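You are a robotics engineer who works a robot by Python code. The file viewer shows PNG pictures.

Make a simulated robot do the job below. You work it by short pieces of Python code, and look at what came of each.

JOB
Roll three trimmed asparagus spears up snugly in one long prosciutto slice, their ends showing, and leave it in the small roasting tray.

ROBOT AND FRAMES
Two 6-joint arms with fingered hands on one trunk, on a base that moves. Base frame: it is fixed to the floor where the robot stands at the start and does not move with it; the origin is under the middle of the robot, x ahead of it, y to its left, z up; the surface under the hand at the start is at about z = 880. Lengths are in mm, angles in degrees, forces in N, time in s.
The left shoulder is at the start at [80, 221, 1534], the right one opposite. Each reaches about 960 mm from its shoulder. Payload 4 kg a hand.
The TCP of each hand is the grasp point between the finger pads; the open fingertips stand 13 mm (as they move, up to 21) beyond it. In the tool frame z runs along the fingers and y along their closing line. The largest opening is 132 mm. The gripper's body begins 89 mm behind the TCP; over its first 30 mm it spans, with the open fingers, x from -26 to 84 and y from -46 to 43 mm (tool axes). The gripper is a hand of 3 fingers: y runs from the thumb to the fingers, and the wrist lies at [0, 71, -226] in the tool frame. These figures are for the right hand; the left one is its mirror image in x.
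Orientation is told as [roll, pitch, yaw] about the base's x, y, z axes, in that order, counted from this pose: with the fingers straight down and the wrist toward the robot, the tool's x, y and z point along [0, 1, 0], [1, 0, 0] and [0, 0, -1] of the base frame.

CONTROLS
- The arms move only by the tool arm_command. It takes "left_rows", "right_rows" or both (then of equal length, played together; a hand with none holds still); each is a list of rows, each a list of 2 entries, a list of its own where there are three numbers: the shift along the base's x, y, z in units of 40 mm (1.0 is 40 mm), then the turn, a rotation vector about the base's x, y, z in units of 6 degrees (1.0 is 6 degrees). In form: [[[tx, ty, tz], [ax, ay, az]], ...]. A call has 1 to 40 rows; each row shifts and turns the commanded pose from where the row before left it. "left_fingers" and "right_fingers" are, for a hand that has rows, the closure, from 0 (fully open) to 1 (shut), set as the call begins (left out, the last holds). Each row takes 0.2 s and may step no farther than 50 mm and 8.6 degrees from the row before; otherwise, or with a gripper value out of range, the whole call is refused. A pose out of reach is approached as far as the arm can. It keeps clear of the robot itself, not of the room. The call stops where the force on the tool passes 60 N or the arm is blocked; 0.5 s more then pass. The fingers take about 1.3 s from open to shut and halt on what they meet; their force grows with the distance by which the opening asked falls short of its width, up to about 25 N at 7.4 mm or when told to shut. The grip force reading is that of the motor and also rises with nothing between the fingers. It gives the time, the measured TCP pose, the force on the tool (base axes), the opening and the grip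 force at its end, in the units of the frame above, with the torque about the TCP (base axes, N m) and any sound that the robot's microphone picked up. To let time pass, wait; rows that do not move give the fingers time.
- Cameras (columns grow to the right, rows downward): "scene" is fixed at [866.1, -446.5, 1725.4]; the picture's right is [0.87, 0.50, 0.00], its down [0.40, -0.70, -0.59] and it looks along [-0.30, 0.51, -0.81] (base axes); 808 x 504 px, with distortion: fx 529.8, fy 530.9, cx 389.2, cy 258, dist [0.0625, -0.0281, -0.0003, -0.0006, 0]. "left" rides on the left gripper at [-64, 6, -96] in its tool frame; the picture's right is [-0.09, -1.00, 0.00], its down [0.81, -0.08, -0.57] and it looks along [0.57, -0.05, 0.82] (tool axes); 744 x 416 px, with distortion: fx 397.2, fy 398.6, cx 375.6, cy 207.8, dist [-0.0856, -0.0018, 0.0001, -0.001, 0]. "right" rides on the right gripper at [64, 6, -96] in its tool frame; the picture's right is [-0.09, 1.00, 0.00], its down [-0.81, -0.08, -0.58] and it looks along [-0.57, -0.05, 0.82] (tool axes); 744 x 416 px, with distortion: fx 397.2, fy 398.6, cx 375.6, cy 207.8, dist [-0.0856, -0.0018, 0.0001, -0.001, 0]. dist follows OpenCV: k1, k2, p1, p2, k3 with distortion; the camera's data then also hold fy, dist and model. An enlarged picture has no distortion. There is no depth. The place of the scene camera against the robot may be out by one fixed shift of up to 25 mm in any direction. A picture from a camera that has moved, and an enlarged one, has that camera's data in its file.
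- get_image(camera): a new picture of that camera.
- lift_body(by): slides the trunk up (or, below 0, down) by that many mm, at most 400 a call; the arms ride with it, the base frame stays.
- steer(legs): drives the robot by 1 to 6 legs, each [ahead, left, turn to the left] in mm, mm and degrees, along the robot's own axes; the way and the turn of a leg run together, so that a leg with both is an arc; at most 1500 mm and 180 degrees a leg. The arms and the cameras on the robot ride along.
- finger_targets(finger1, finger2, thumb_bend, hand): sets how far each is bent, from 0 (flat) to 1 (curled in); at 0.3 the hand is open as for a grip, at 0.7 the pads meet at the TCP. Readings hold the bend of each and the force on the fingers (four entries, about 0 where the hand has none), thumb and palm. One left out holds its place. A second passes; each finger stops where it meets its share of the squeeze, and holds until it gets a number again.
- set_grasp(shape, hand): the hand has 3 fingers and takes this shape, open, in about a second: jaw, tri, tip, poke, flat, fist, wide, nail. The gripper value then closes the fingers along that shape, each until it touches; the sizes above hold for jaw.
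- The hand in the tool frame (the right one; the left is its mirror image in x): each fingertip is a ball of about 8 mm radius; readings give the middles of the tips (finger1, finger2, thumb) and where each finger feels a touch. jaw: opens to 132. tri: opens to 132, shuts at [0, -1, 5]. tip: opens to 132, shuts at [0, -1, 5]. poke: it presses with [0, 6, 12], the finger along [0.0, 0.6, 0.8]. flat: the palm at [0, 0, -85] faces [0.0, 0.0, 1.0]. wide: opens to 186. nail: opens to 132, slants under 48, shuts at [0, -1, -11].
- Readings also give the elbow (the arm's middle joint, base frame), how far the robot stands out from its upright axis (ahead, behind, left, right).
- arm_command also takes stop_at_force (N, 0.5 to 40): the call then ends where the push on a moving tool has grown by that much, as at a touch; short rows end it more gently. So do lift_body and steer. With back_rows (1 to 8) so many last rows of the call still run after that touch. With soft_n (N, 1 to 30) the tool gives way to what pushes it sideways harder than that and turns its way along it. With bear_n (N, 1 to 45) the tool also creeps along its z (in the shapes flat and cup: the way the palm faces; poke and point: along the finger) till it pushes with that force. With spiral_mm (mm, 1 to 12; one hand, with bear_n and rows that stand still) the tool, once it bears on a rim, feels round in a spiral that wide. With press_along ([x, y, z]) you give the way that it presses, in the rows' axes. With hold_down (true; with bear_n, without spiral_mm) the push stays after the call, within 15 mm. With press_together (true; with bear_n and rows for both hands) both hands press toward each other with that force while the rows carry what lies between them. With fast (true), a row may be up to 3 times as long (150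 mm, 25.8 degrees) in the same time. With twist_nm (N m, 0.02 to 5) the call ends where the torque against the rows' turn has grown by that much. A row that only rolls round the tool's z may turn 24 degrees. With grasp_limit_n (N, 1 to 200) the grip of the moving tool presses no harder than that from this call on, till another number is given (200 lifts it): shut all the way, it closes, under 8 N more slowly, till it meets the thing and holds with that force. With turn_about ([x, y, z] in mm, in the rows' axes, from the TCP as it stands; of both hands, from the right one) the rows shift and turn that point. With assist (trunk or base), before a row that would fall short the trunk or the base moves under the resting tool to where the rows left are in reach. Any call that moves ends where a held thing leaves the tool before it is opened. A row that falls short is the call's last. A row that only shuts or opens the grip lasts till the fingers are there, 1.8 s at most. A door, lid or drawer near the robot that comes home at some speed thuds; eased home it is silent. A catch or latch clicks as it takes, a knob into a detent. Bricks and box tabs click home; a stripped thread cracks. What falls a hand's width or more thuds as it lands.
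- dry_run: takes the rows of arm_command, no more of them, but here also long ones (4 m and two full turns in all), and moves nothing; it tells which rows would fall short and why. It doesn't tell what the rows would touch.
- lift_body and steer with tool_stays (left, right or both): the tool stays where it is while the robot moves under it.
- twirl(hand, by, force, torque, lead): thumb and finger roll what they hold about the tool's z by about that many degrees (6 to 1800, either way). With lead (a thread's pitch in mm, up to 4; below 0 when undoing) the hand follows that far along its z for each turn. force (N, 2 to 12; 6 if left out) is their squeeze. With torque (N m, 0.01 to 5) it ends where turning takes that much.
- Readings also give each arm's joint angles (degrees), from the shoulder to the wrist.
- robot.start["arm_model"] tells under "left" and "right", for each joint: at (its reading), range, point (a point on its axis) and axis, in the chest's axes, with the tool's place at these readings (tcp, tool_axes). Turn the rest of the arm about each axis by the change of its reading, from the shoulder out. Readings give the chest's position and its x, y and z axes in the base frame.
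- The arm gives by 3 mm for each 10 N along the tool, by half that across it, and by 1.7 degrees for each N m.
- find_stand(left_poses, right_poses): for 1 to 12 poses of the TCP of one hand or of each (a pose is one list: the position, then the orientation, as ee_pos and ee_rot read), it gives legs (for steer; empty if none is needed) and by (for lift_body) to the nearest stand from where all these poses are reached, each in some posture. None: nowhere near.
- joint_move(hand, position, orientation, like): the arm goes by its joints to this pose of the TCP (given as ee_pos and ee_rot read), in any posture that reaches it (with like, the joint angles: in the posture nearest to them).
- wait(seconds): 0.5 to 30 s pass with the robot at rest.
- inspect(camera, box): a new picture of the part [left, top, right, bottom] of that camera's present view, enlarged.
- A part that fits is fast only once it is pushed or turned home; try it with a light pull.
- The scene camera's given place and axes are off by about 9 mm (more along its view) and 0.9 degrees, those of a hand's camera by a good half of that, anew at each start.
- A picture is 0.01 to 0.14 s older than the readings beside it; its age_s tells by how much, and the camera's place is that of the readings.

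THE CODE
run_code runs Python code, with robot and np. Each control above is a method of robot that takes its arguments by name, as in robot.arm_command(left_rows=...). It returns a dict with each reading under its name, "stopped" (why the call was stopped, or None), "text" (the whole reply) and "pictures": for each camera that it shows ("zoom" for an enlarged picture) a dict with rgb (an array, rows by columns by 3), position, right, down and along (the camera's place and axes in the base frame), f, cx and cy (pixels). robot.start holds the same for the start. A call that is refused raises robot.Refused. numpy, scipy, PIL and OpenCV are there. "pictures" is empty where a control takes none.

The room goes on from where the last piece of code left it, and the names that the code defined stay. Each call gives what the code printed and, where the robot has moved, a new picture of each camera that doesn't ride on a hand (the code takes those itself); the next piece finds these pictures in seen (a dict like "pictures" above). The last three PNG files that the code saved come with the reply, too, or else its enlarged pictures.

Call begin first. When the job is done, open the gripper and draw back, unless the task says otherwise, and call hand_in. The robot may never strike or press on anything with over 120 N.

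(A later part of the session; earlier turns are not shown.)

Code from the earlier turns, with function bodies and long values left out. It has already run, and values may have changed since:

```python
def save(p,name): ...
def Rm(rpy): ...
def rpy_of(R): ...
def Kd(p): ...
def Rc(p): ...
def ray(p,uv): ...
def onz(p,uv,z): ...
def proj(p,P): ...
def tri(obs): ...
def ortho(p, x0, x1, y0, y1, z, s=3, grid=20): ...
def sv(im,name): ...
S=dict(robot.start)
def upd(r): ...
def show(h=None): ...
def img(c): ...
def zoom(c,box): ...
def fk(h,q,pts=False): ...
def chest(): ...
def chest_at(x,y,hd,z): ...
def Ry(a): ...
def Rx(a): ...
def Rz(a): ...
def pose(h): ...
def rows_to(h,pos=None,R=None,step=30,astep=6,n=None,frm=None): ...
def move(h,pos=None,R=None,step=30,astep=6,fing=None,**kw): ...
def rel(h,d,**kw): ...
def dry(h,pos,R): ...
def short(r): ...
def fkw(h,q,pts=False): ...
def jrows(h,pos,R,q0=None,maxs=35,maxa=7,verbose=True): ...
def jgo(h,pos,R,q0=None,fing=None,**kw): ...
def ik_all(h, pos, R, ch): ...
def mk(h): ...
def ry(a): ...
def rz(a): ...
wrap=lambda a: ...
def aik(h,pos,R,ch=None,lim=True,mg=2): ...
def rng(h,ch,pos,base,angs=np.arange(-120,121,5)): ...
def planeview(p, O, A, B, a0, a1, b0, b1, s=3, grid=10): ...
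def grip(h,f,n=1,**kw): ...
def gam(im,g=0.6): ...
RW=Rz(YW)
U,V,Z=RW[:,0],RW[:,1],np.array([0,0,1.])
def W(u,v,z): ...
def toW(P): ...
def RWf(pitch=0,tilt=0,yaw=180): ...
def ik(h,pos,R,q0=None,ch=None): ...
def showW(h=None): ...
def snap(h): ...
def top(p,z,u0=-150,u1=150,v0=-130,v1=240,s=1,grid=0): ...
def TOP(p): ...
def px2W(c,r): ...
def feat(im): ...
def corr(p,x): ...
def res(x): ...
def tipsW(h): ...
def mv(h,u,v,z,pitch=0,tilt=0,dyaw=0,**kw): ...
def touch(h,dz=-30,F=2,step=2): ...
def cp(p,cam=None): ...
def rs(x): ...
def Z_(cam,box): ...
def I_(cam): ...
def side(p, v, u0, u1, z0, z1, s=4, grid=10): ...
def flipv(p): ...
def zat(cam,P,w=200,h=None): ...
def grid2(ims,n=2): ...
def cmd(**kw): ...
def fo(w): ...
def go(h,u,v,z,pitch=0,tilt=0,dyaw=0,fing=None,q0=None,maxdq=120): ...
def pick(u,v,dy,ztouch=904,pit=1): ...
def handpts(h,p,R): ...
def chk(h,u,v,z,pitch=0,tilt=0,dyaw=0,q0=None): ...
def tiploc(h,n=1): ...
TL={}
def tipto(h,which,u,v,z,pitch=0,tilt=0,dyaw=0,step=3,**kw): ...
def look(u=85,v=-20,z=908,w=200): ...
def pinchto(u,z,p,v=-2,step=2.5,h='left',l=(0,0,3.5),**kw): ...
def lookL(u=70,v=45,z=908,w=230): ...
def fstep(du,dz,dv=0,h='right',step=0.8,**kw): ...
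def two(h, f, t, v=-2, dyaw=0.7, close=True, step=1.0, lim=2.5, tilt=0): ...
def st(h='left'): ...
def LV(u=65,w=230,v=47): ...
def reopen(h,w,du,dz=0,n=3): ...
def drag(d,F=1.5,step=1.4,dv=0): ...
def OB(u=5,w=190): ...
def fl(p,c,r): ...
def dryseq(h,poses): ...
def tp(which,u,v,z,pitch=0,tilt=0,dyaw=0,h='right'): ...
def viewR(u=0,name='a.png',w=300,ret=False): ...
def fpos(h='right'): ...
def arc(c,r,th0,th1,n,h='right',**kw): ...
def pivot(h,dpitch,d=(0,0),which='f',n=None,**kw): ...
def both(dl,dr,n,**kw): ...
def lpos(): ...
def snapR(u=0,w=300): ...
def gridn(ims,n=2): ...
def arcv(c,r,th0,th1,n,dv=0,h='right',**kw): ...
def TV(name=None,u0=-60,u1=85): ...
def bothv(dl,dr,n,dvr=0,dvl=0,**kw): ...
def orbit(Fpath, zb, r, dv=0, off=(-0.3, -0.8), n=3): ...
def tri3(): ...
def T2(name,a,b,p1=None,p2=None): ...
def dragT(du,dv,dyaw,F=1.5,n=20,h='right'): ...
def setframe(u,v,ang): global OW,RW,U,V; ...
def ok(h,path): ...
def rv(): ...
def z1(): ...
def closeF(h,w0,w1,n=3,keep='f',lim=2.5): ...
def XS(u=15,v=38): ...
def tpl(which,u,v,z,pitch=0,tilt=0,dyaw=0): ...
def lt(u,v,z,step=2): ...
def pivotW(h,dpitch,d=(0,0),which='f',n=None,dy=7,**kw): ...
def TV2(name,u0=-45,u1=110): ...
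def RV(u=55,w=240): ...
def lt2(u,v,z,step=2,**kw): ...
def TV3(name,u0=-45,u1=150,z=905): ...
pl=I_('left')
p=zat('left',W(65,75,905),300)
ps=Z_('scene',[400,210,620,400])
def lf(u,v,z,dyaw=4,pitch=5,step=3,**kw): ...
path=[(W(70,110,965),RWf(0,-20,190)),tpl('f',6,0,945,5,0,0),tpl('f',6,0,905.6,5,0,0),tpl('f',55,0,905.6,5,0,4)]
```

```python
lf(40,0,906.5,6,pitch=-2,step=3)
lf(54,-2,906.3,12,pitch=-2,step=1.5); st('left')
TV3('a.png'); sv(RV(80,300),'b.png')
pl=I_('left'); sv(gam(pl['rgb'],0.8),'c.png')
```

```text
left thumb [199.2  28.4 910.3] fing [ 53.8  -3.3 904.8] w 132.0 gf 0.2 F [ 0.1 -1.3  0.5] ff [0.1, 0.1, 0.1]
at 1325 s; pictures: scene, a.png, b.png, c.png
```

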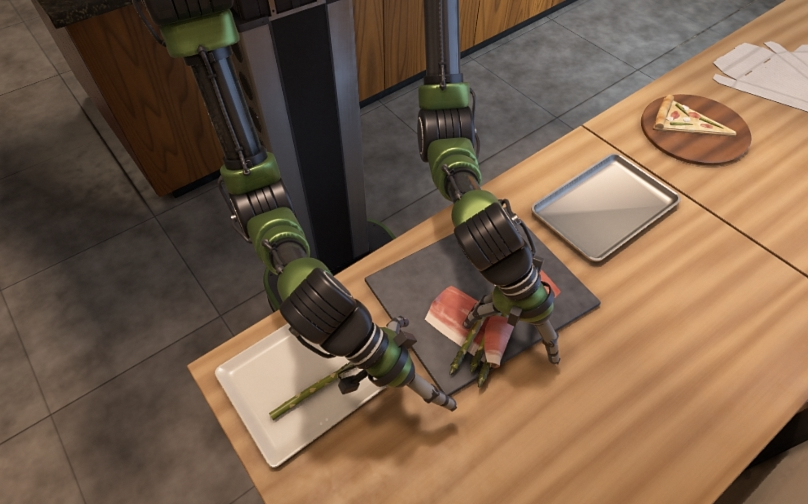

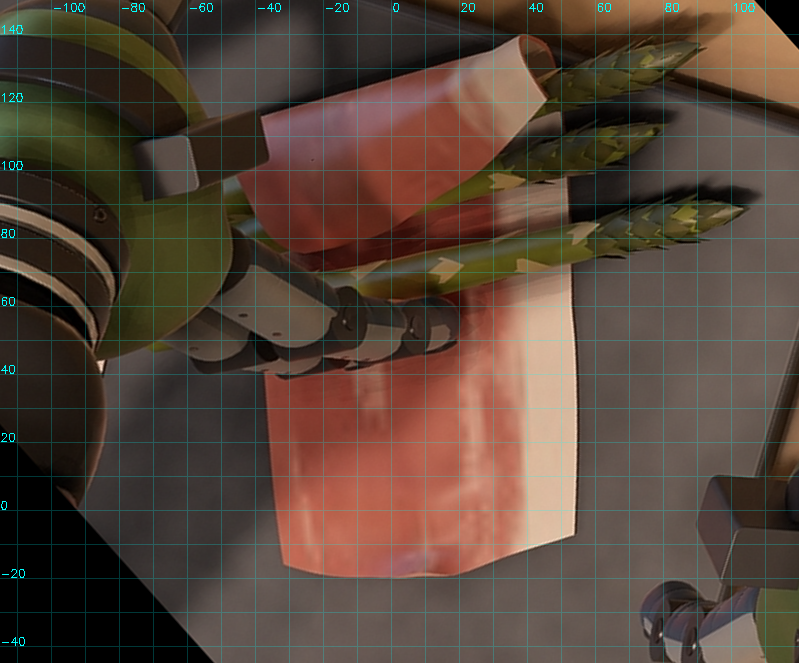

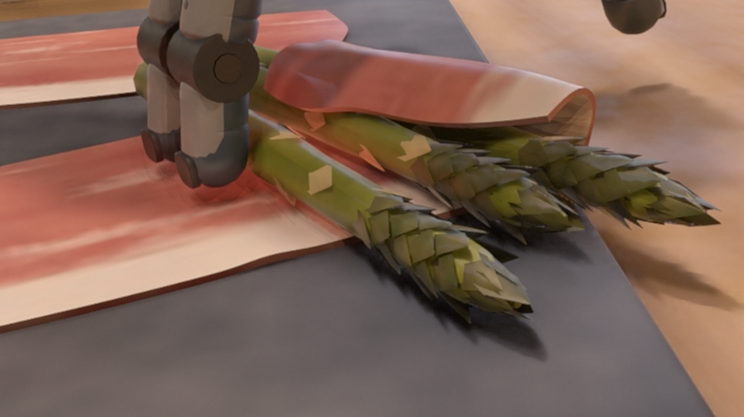

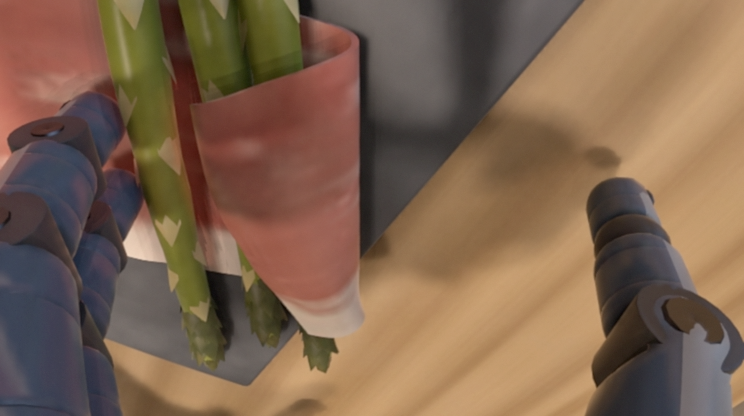

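```python
lf(59,-2,906.8,15,pitch=-2,step=1.2); st('left')
lf(52,-2,908,15,pitch=-2,step=3); lf(45,0,935,12,pitch=-2,step=8)
lf(30,72,935,8,pitch=-2,step=12); lf(30,72,907.5,8,pitch=-2,step=5); print(tipsW('left'))
TV3('a.png'); sv(RV(80,300),'b.png')
pl=I_('left'); sv(gam(pl['rgb'],0.8),'c.png')
```

```text
left thumb [203.4  39.6 911. ] fing [ 60.   -0.2 905.8] w 132.0 gf 0.1 F [ 0.5 -0.4  0.4] ff [0.0, 0.0, 0.0]
[[ 27.5  83.9 909.3]
 [ 31.4  60.9 908.7]
 [176.6  94.4 913.4]]
at 1333 s; pictures: scene, a.png, b.png, c.png
```

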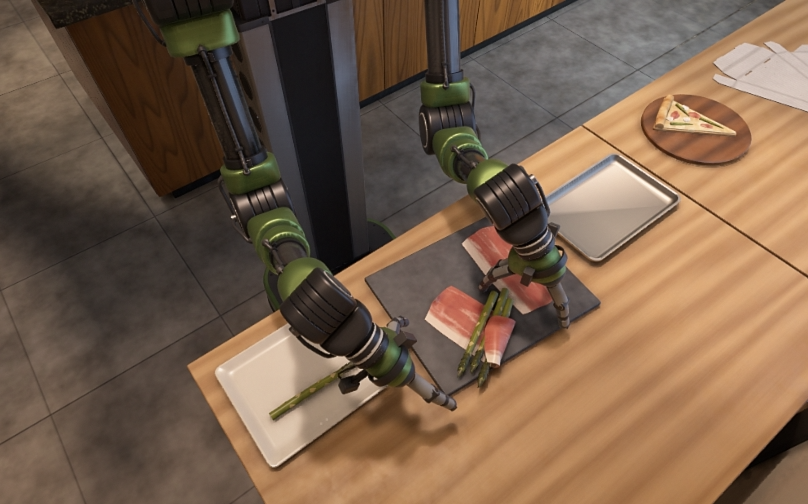

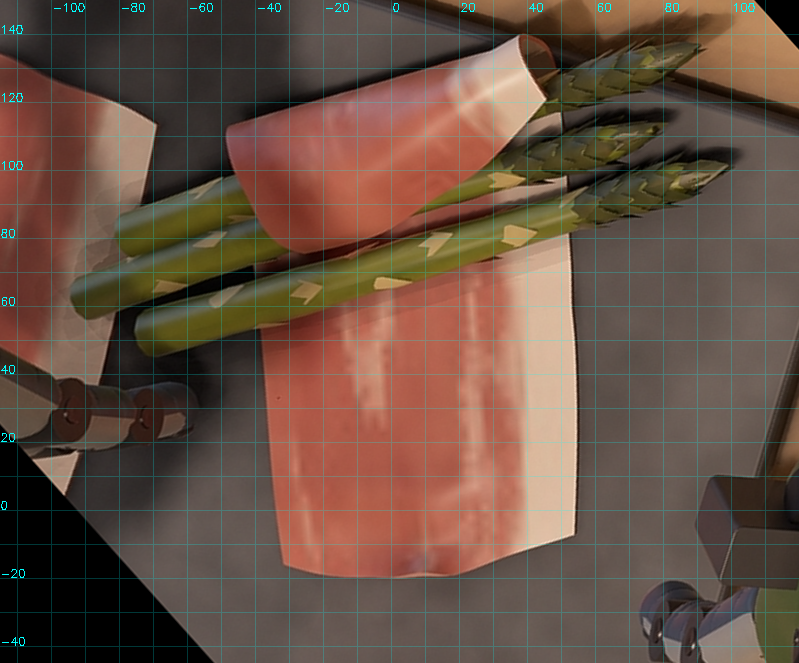

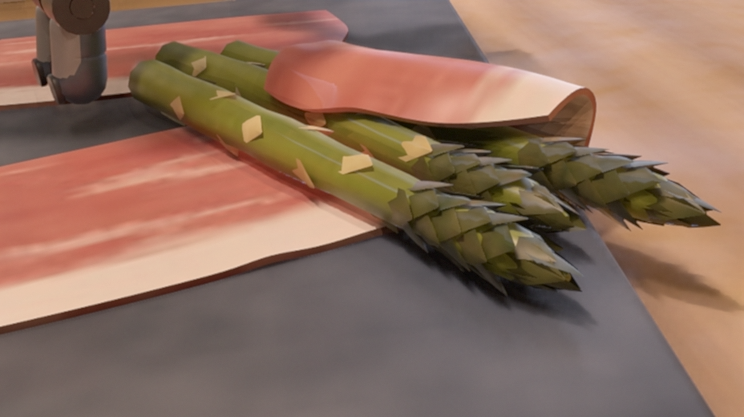

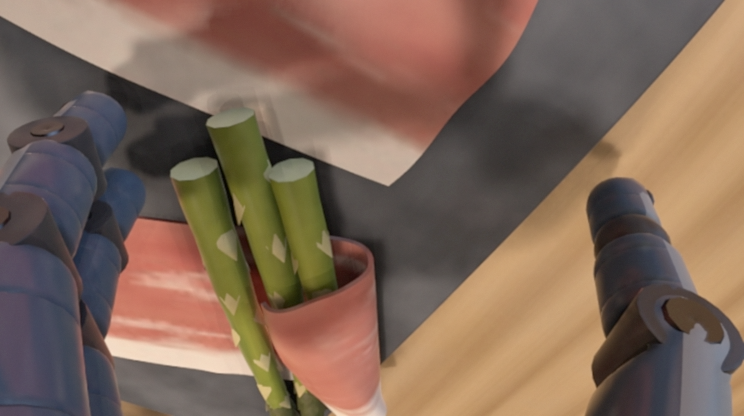

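```python
lf(36.5,68,906.5,8,pitch=-2,step=2); print(tipsW('left'))
TL['right']=tiploc('right')
def rp1(u,v,z,pitch=0,tilt=10,dyaw=-8,k=0):
    R=RWf(pitch,tilt,180+dyaw); return (W(u,v,z)-R@TL['right'][k],R)
P,R=rp1(120,-25,919); print([toW(P+R@np.array(t)) for t in TL['right']])
for dy in(-4,-8,-12):
    path=[(W(110,-100,985),RWf(-4,20,180-15)),rp1(120,-25,950,dyaw=dy),rp1(120,-25,919,dyaw=dy),rp1(90,-33,919,dyaw=dy)]
    print(dy,ok('right',path))
```

```text
[[ 36.6  81.5 906.5]
 [ 40.3  58.5 906.1]
 [185.8  90.9 912.8]]
[array([120., -25., 919.]), array([123.3,  -1.3, 922.7]), array([270.3, -35.2, 918.2])]
-4 (7, 'every row is in reach')
-8 (7, 'every row is in reach')
-12 (7, 'every row is in reach')
at 1335 s; pictures: scene
```

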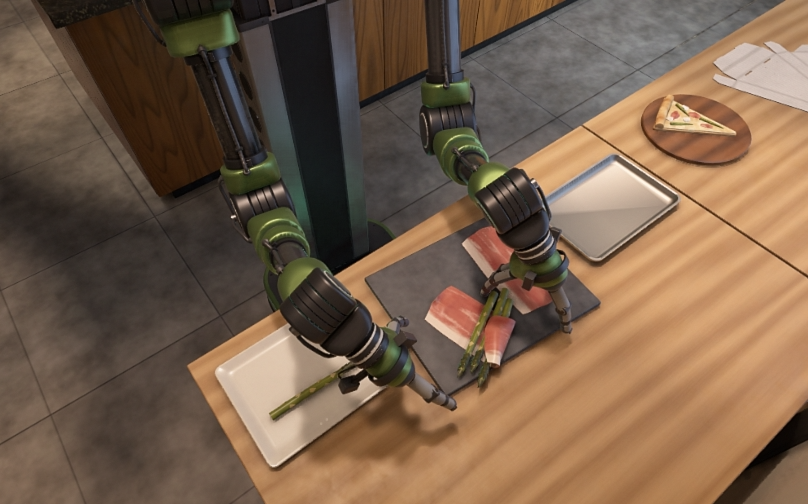

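```python
def rf1(u,v,z,pitch=5,tilt=10,dyaw=-6,step=3,**kw): return move('right',*rp1(u,v,z,pitch,tilt,dyaw),step=step,astep=5,**kw)
move('right',W(110,-100,985),RWf(-4,20,180-15),step=15)
rf1(119,-25,950,step=15); rf1(119,-25,930,step=5)
r=touch('right',-13,0.9,1.0); print(r['stopped']); print(tipsW('right')); st('right')
pl=zat('left',W(90,20,905),330); sv(gam(flipv(pl),0.8),'a.png')
TV3('b.png'); pr=I_('right'); sv(gam(pr['rgb'],0.8),'c.png')
```

```text
NOTE: ["stopped in row 13 (right hand): the force on the tool changed by as much as was asked; the commanded pose now lies on the row's line, as far along as the tool g"]
stopped in row 13 (right hand): the force on the tool changed by as much as was asked; the commanded pose now lies on the row's line, as far along as the tool got
[[120.1 -23.3 916.2]
 [122.9   0.5 919.7]
 [270.1 -28.8 903. ]]
right thumb [270.1 -28.8 903. ] fing [121.5 -11.4 918. ] w 131.6 gf 0.1 F [ 0.2 -0.3  0.2] ff [0.0, 0.0, 0.1]
at 1344 s; pictures: scene, a.png, b.png, c.png
```

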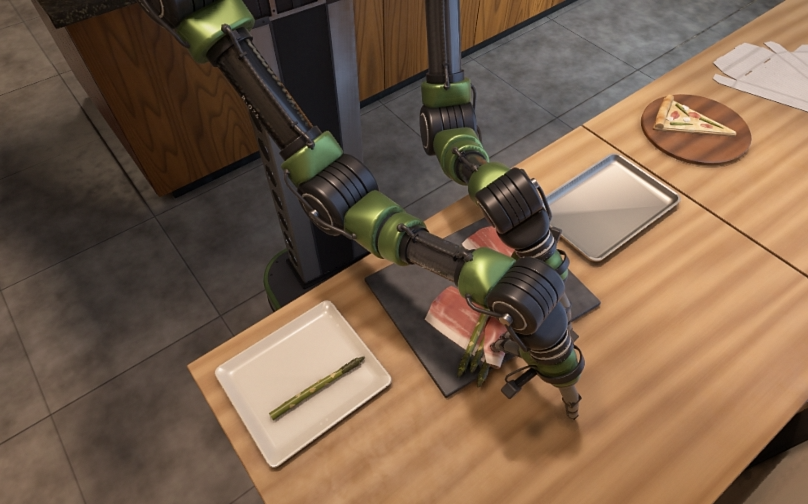

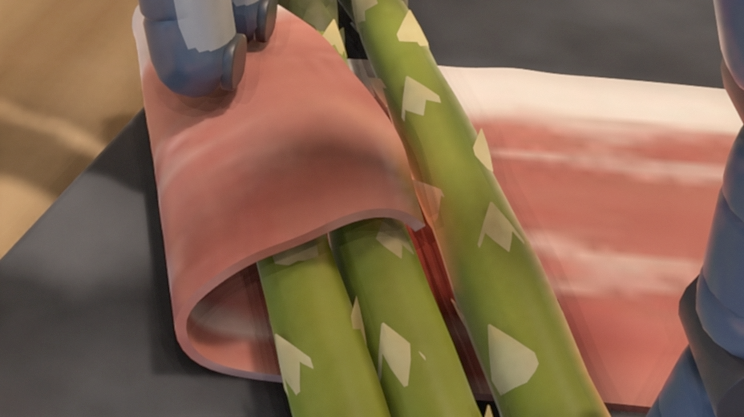

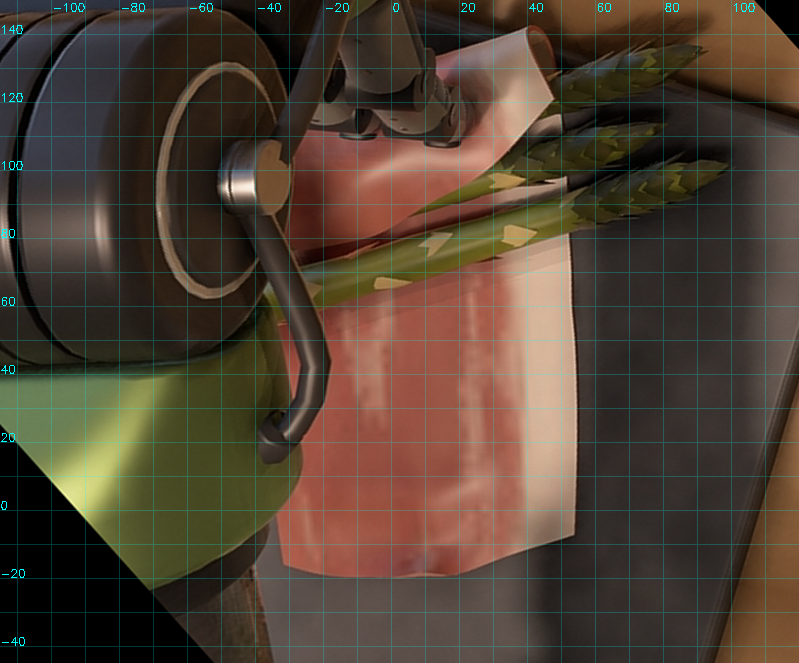

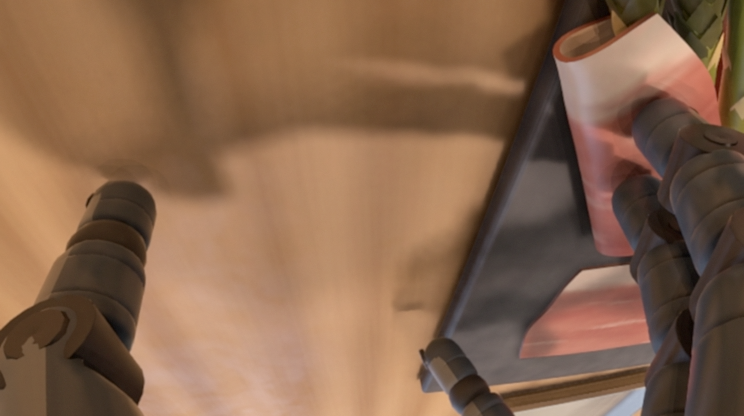

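```python
def dr(du,dv,dz=0,F=1.3,step=1.4,h='right',dyaw=0,k=0):
    n=max(2,int(np.ceil(np.linalg.norm([du,dv,dz])/step)))
    p,R=pose(h);l=tiploc(h)[k] if k is not None else (tiploc(h)[0]+tiploc(h)[1])/2
    r=cmd(**{h+'_rows':[[list((U*du+V*dv+Z*dz)/n/40),list(Z*dyaw/n/6)]]*n},turn_about=list(R@l),bear_n=F,press_along=[0,0,-1])
    print(tipsW(h)[:2].round(1).tolist(),'F',(np.array(S[h+'_ft_force'])@RW).round(1)); return r
def V3():
    pl=zat('left',W(85,20,905),300); sv(gam(flipv(pl),0.8),'a.png'); TV3('b.png')
dr(-12,-3.5); V3()
```

```text
[[106.3, -27.9, 917.2], [110.7, -3.5, 920.5]] F [-0.6  0.4  0.4]
at 1346 s; pictures: scene, a.png, b.png
```

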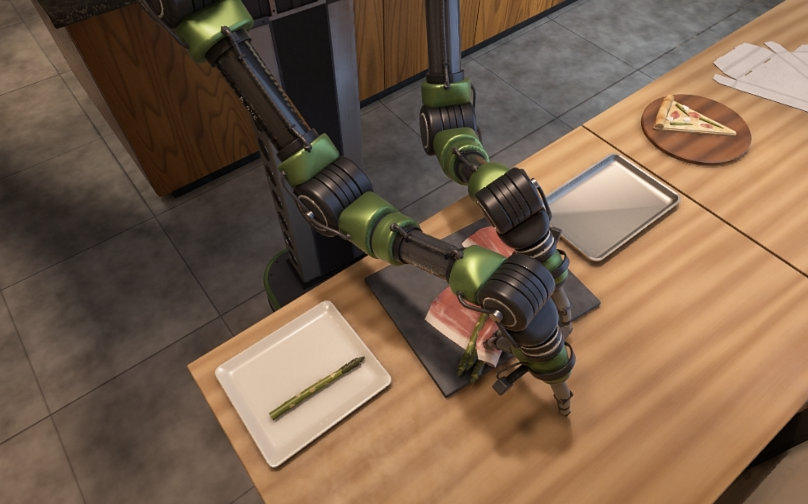

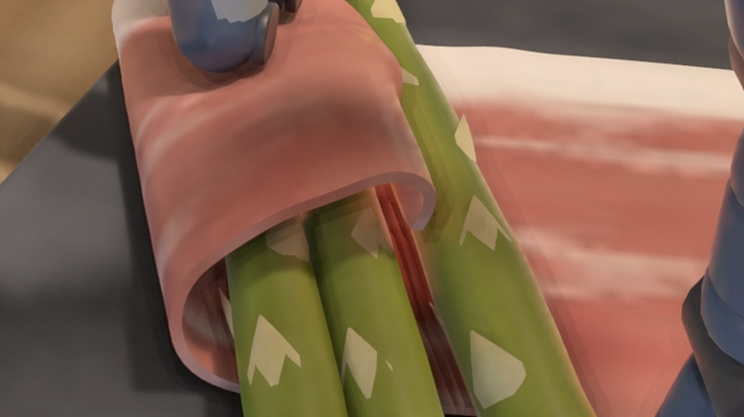

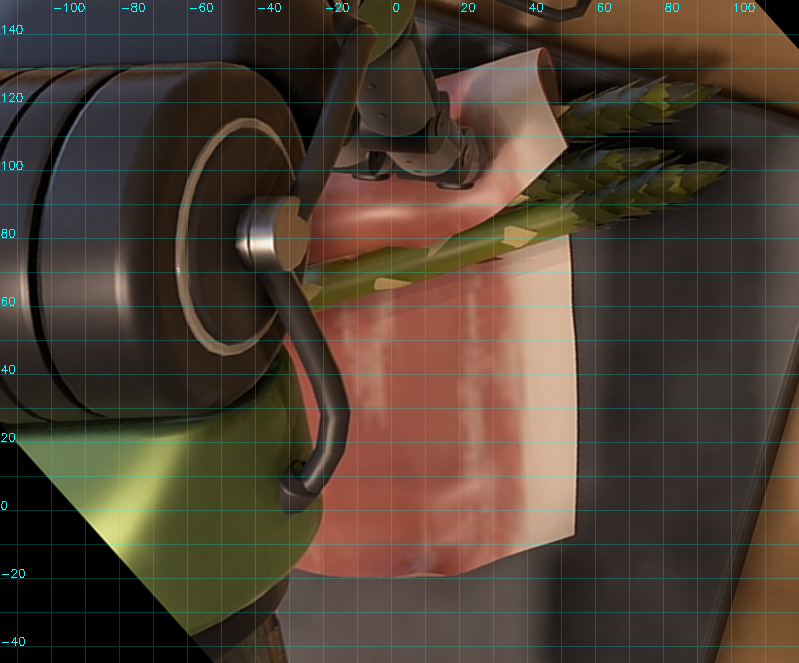

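```python
dr(-10,-2.5,-1); V3()
```

```text
[[98.3, -31.0, 916.8], [100.9, -6.6, 920.9]] F [-0.8  0.   0.9]
at 1348 s; pictures: scene, a.png, b.png
```

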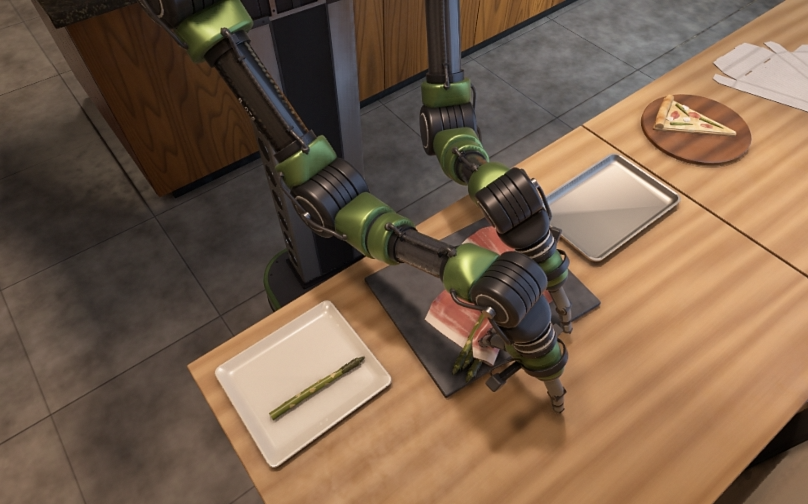

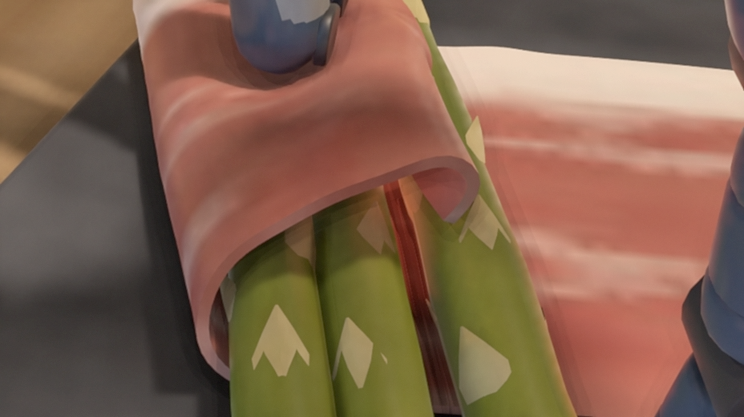

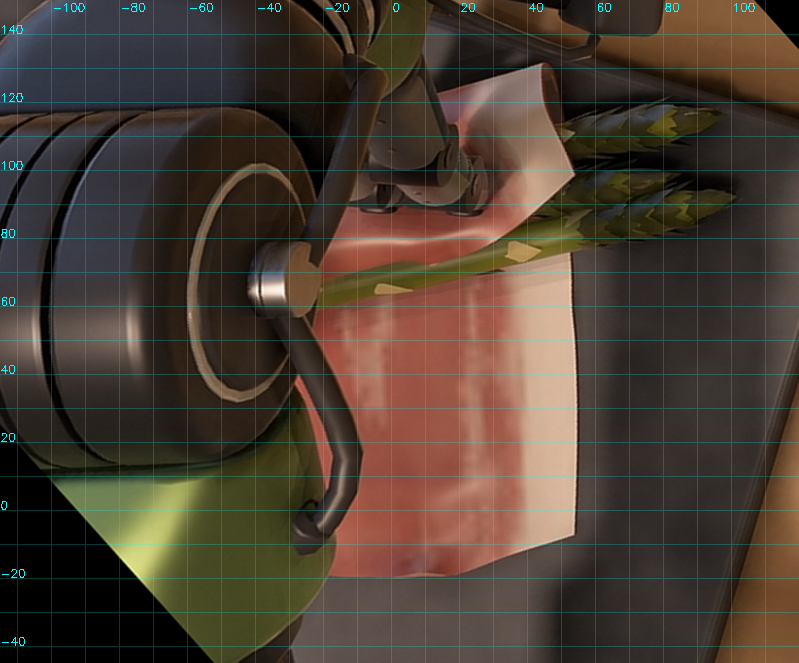

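```python
lf(33,68,928,10,pitch=0,step=5); lf(57,60,928,13,pitch=4,step=6)
r=touch('left',-13,0.9,1.0); print(tipsW('left'))
dr(-15,-3.5,h='left',F=1.0,k=None)
pl=I_('left'); sv(gam(pl['rgb'],0.8),'a.png'); TV3('b.png')
```

```text
[[ 55.5  72.4 915.5]
 [ 61.3  49.8 914.5]
 [202.9  95.8 905.1]]
[[40.3, 67.2, 916.1], [46.0, 44.7, 915.1]] F [0.5 0.5 1.9]
at 1358 s; pictures: scene, a.png, b.png
```

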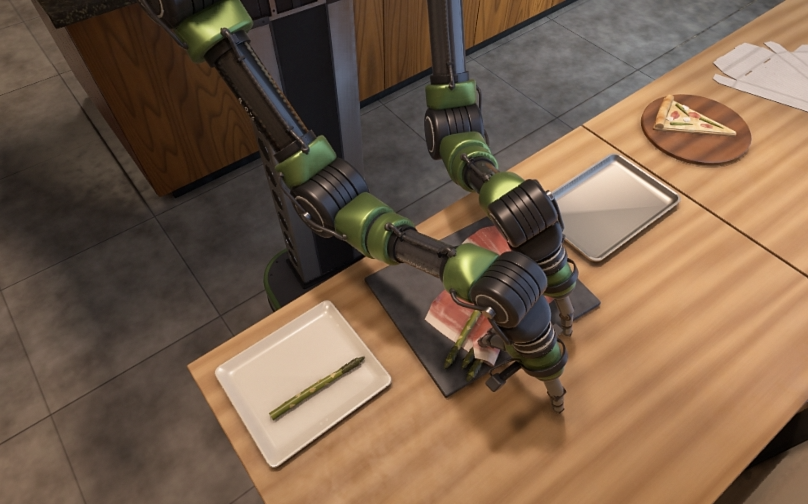

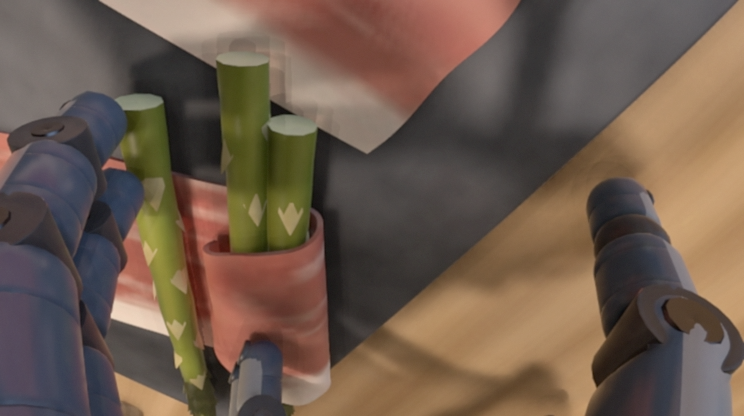

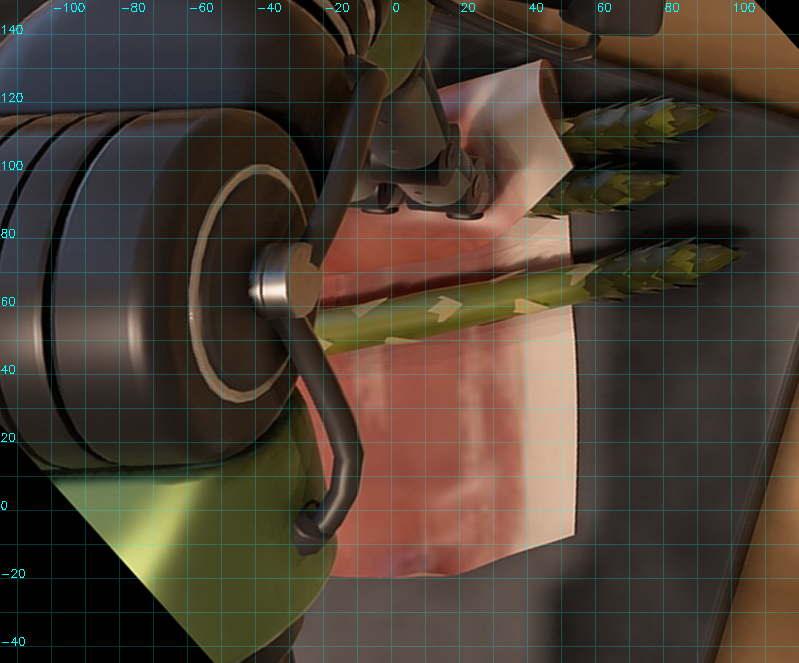

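```python
lf(43,58,945,13,pitch=2,step=6)
mv('left',70,125,955,0,-20,10,step=12)
mv('left',55,160,930,0,-42,10,step=10)
sv(XS(80,44),'a.png')
pl=zat('left',W(75,30,905),230); sv(gam(flipv(pl),0.8),'b.png')
pr=zat('right',W(105,-45,905),300); sv(gam(flipv(pr),0.8),'c.png')
```

```text
at 1365 s; pictures: scene, a.png, b.png, c.png
```

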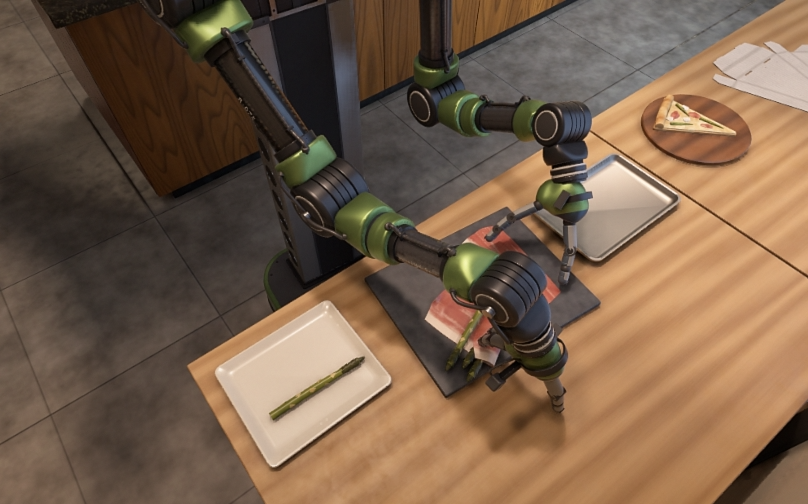

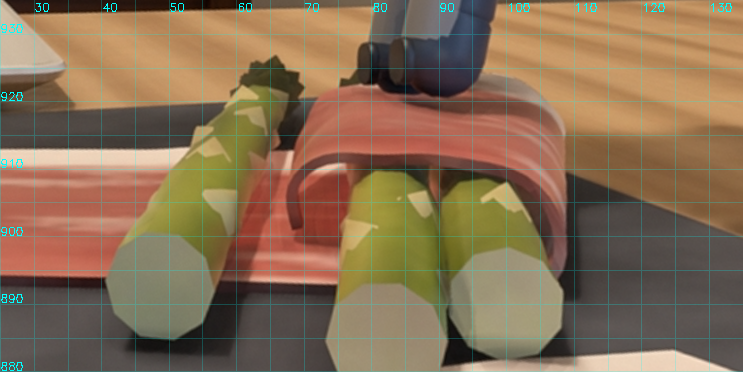

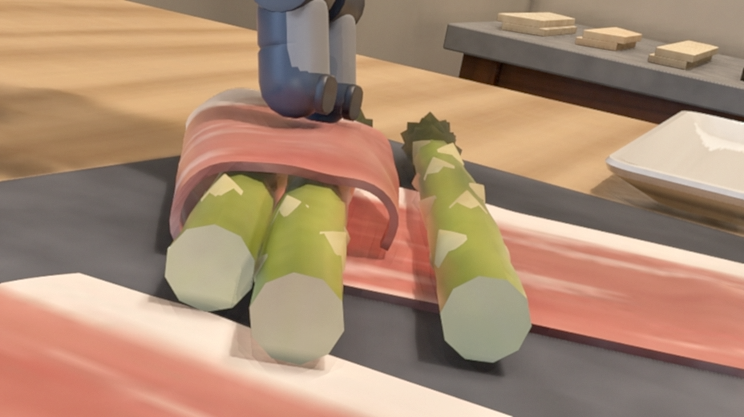

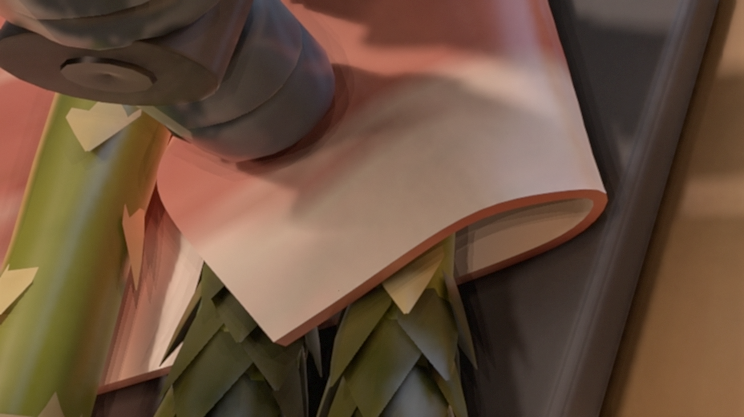

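```python
def V4():
    sv(XS(75,44),'a.png'); TV3('b.png')
    pr=zat('right',W(90,-45,905),330); sv(gam(flipv(pr),0.8),'c.png')
dr(-13,-1,0,F=1.1); V4()
```

```text
[[83.9, -31.6, 914.5], [87.1, -6.7, 919.6]] F [0.  0.3 1.8]
at 1367 s; pictures: scene, a.png, b.png, c.png
```

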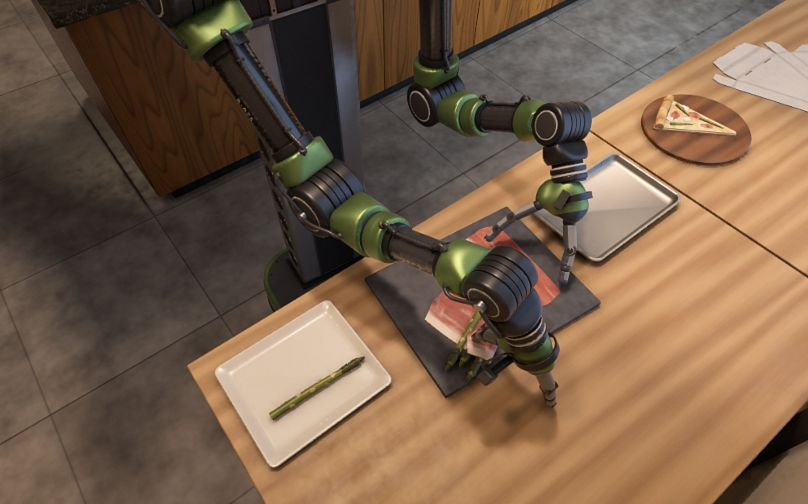

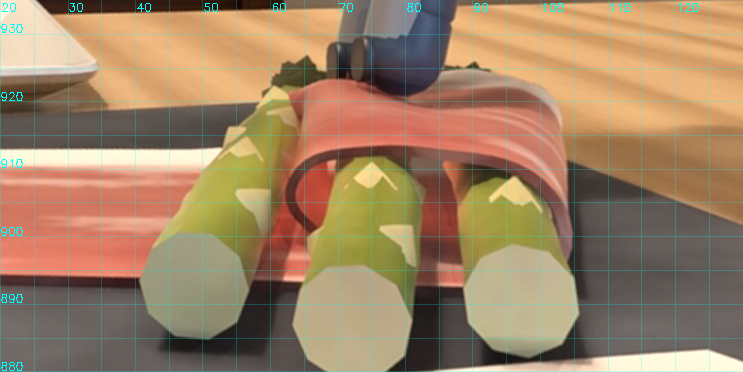

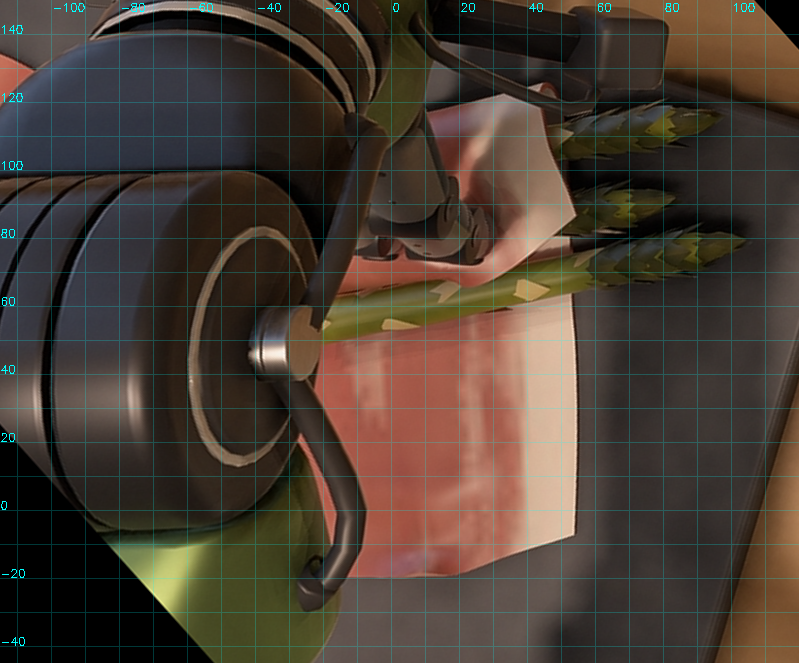

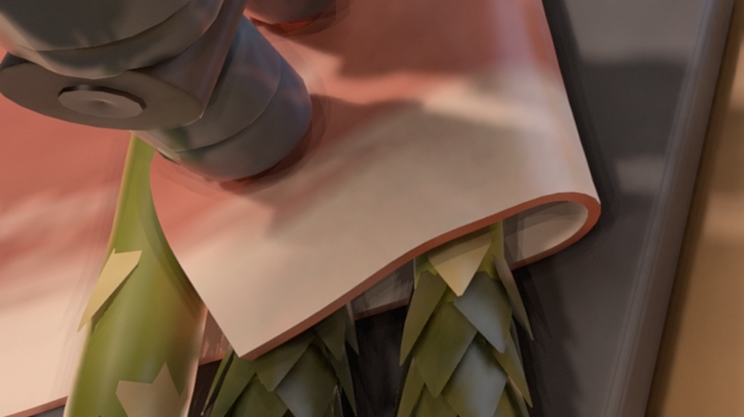

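```python
mv('left',85,110,960,0,-15,10,step=15)
lf(46.5,55,940,10,pitch=4,step=12); lf(46.5,55,924,10,pitch=4,step=5)
r=touch('left',-9,0.9,1.0); print(tipsW('left'))
dr(-22,0,h='left',F=0.9,k=None,step=2,dyaw=-4)
TV3('b.png'); pl=I_('left'); sv(gam(pl['rgb'],0.8),'a.png')
```

```text
[[ 45.1  66.4 916.3]
 [ 48.9  42.7 915.5]
 [193.6  82.  906.8]]
Traceback (most recent call last):
  File "code200", line 4, in <module>
    dr(-22,0,h='left',F=0.9,k=None,step=2,dyaw=-4)
    ~~^^^^^^^^^^^^^^^^^^^^^^^^^^^^^^^^^^^^^^^^^^^^
  File "code195", line 4, in dr
    r=cmd(**{h+'_rows':[[list((U*du+V*dv+Z*dz)/n/40),list(Z*dyaw/n/6)]]*n},turn_about=list(R@l),bear_n=F,press_along=[0,0,-1])
  File "code24", line 7, in cmd
    r=upd(robot.arm_command(**kw))
          ~~~~~~~~~~~~~~~~~^^^^^^
Refused: 0.9 is not a number from 1 to 45
at 1374 s; pictures: scene
```

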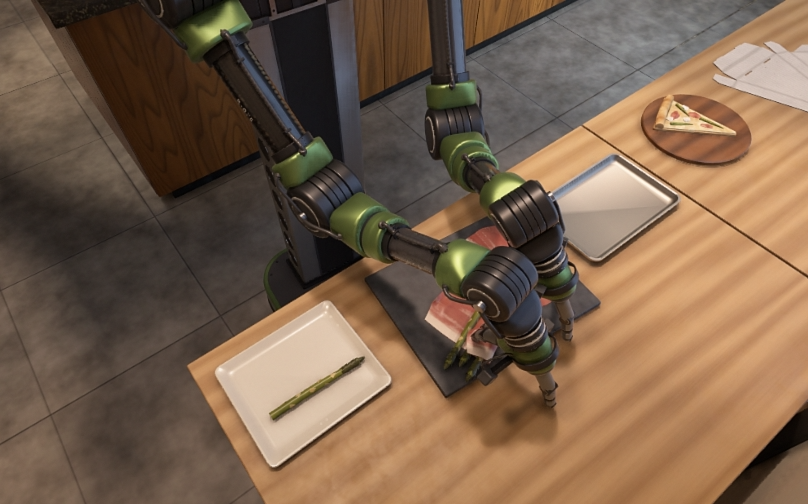

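```python
dr(-14,0,h='left',F=1.0,k=None,step=2,dyaw=-2)
TV3('b.png'); pl=I_('left'); sv(gam(pl['rgb'],0.8),'a.png')
```

```text
[[30.3, 67.9, 916.2], [34.5, 45.1, 914.6]] F [ 0.4 -0.  -1.1]
at 1376 s; pictures: scene, b.png, a.png
```

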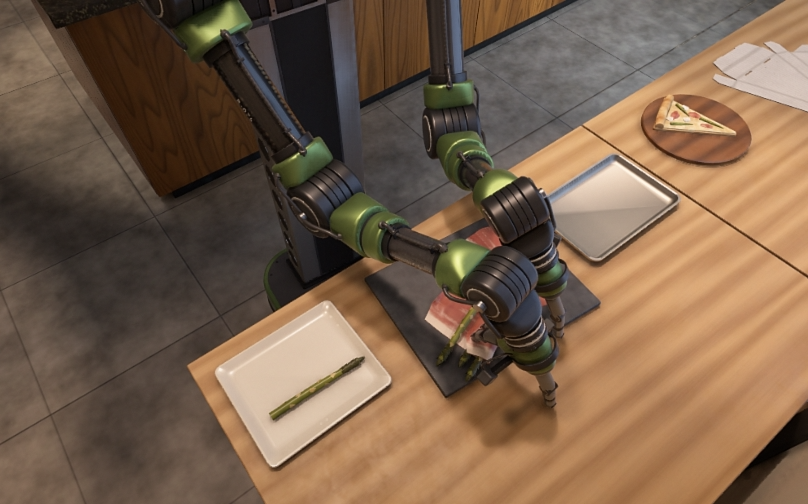

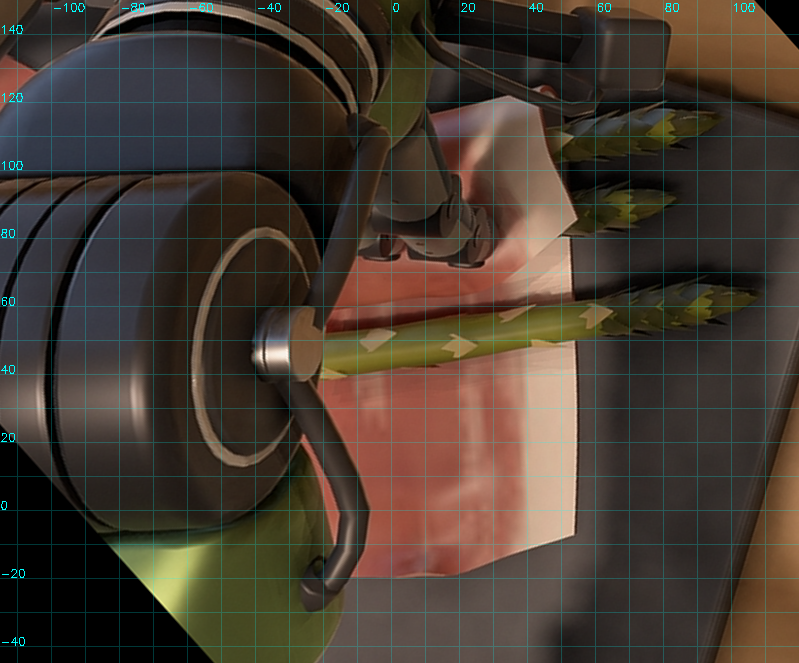

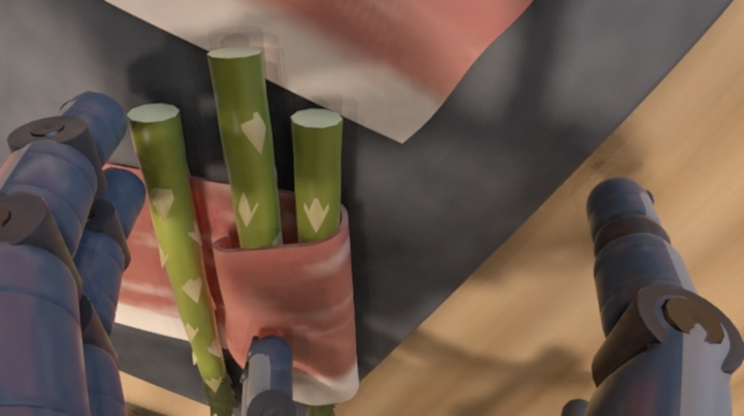

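```python
lf(33,55,926,8,pitch=2,step=4); lf(51,54,926,8,pitch=1,step=6); lf(50,54,913,8,pitch=0,step=3)
lf(42,54,907.5,6,pitch=0,step=1.5); 
TV3('b.png')
lf(30,54,907,4,pitch=0,step=1.5); print(tipsW('left'))
TV3('c.png'); pl=I_('left'); sv(gam(pl['rgb'],0.8),'a.png')
```

```text
[[ 32.6  67.1 910.5]
 [ 33.8  43.2 910.9]
 [181.6  65.5 910.4]]
at 1385 s; pictures: scene, b.png, c.png, a.png
```

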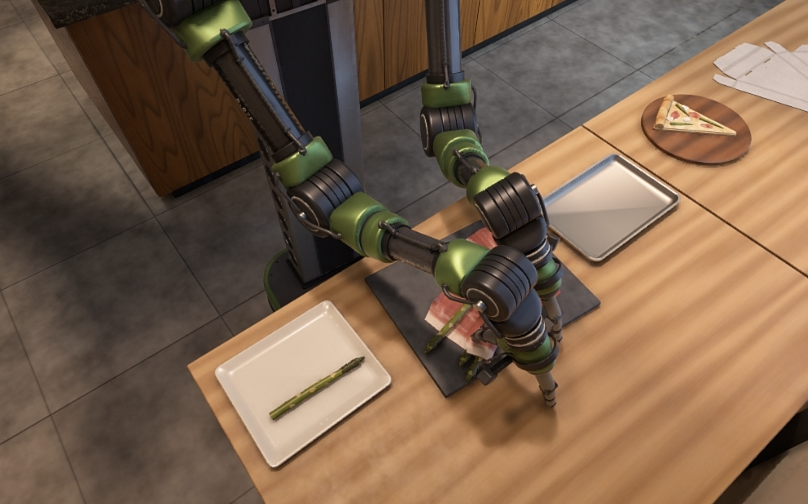

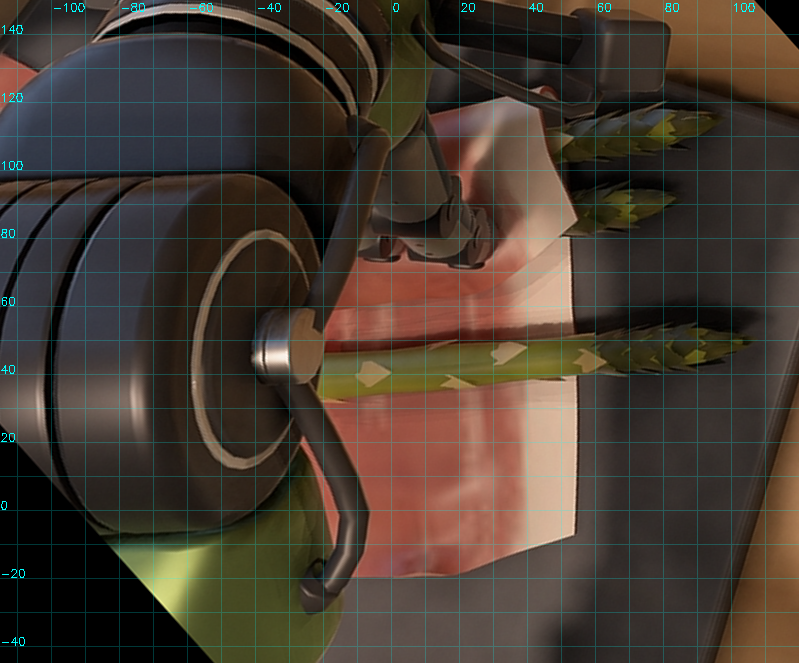

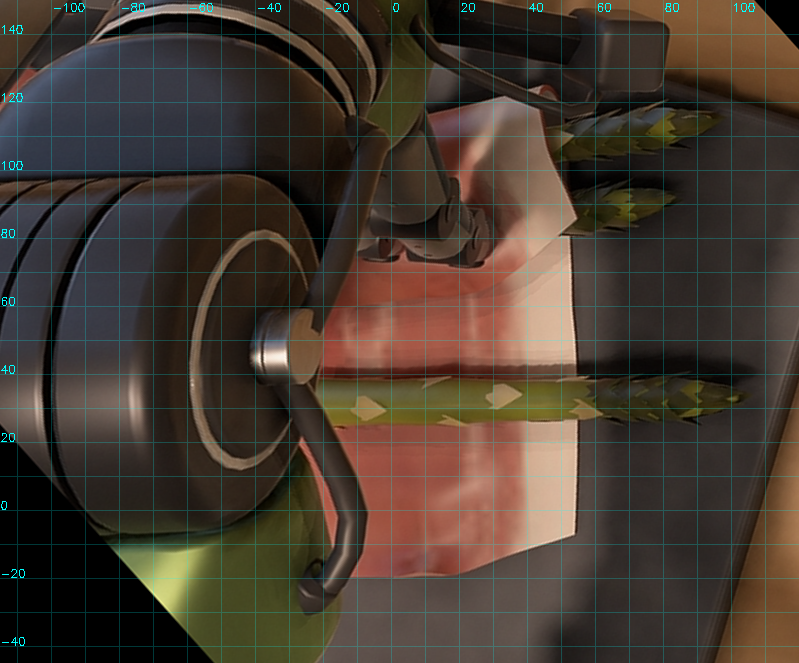

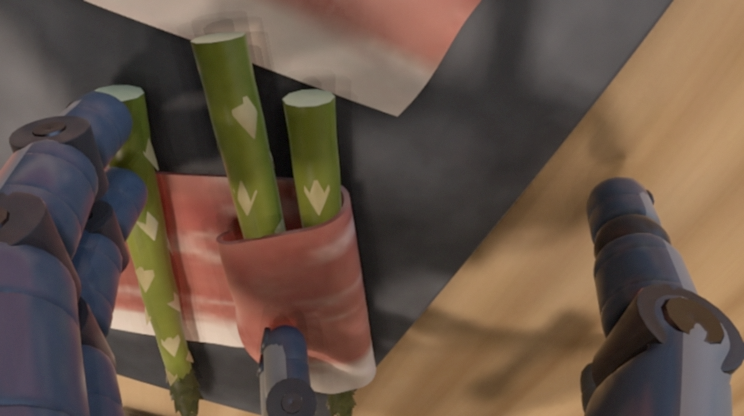

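```python
st('left'); print(S['left_finger forces'])
lf(33,55,930,4,pitch=0,step=4); st('left')
TV3('c.png'); pl=I_('left'); sv(gam(pl['rgb'],0.8),'a.png')
```

```text
left thumb [181.6  65.5 910.4] fing [ 33.2  55.2 910.7] w 131.7 gf 0.0 F [ 3.2  0.1 17.8] ff [5.1, 11.2, 0.0]
[5.1, 11.2, 0.0, 0.0, 0.0, 0.1]
left thumb [181.4  68.4 926.1] fing [ 33.3  56.5 920.7] w 132.0 gf 0.0 F [-0.4  0.6  0.1] ff [0.0, 0.0, 0.0]
at 1387 s; pictures: scene, c.png, a.png
```

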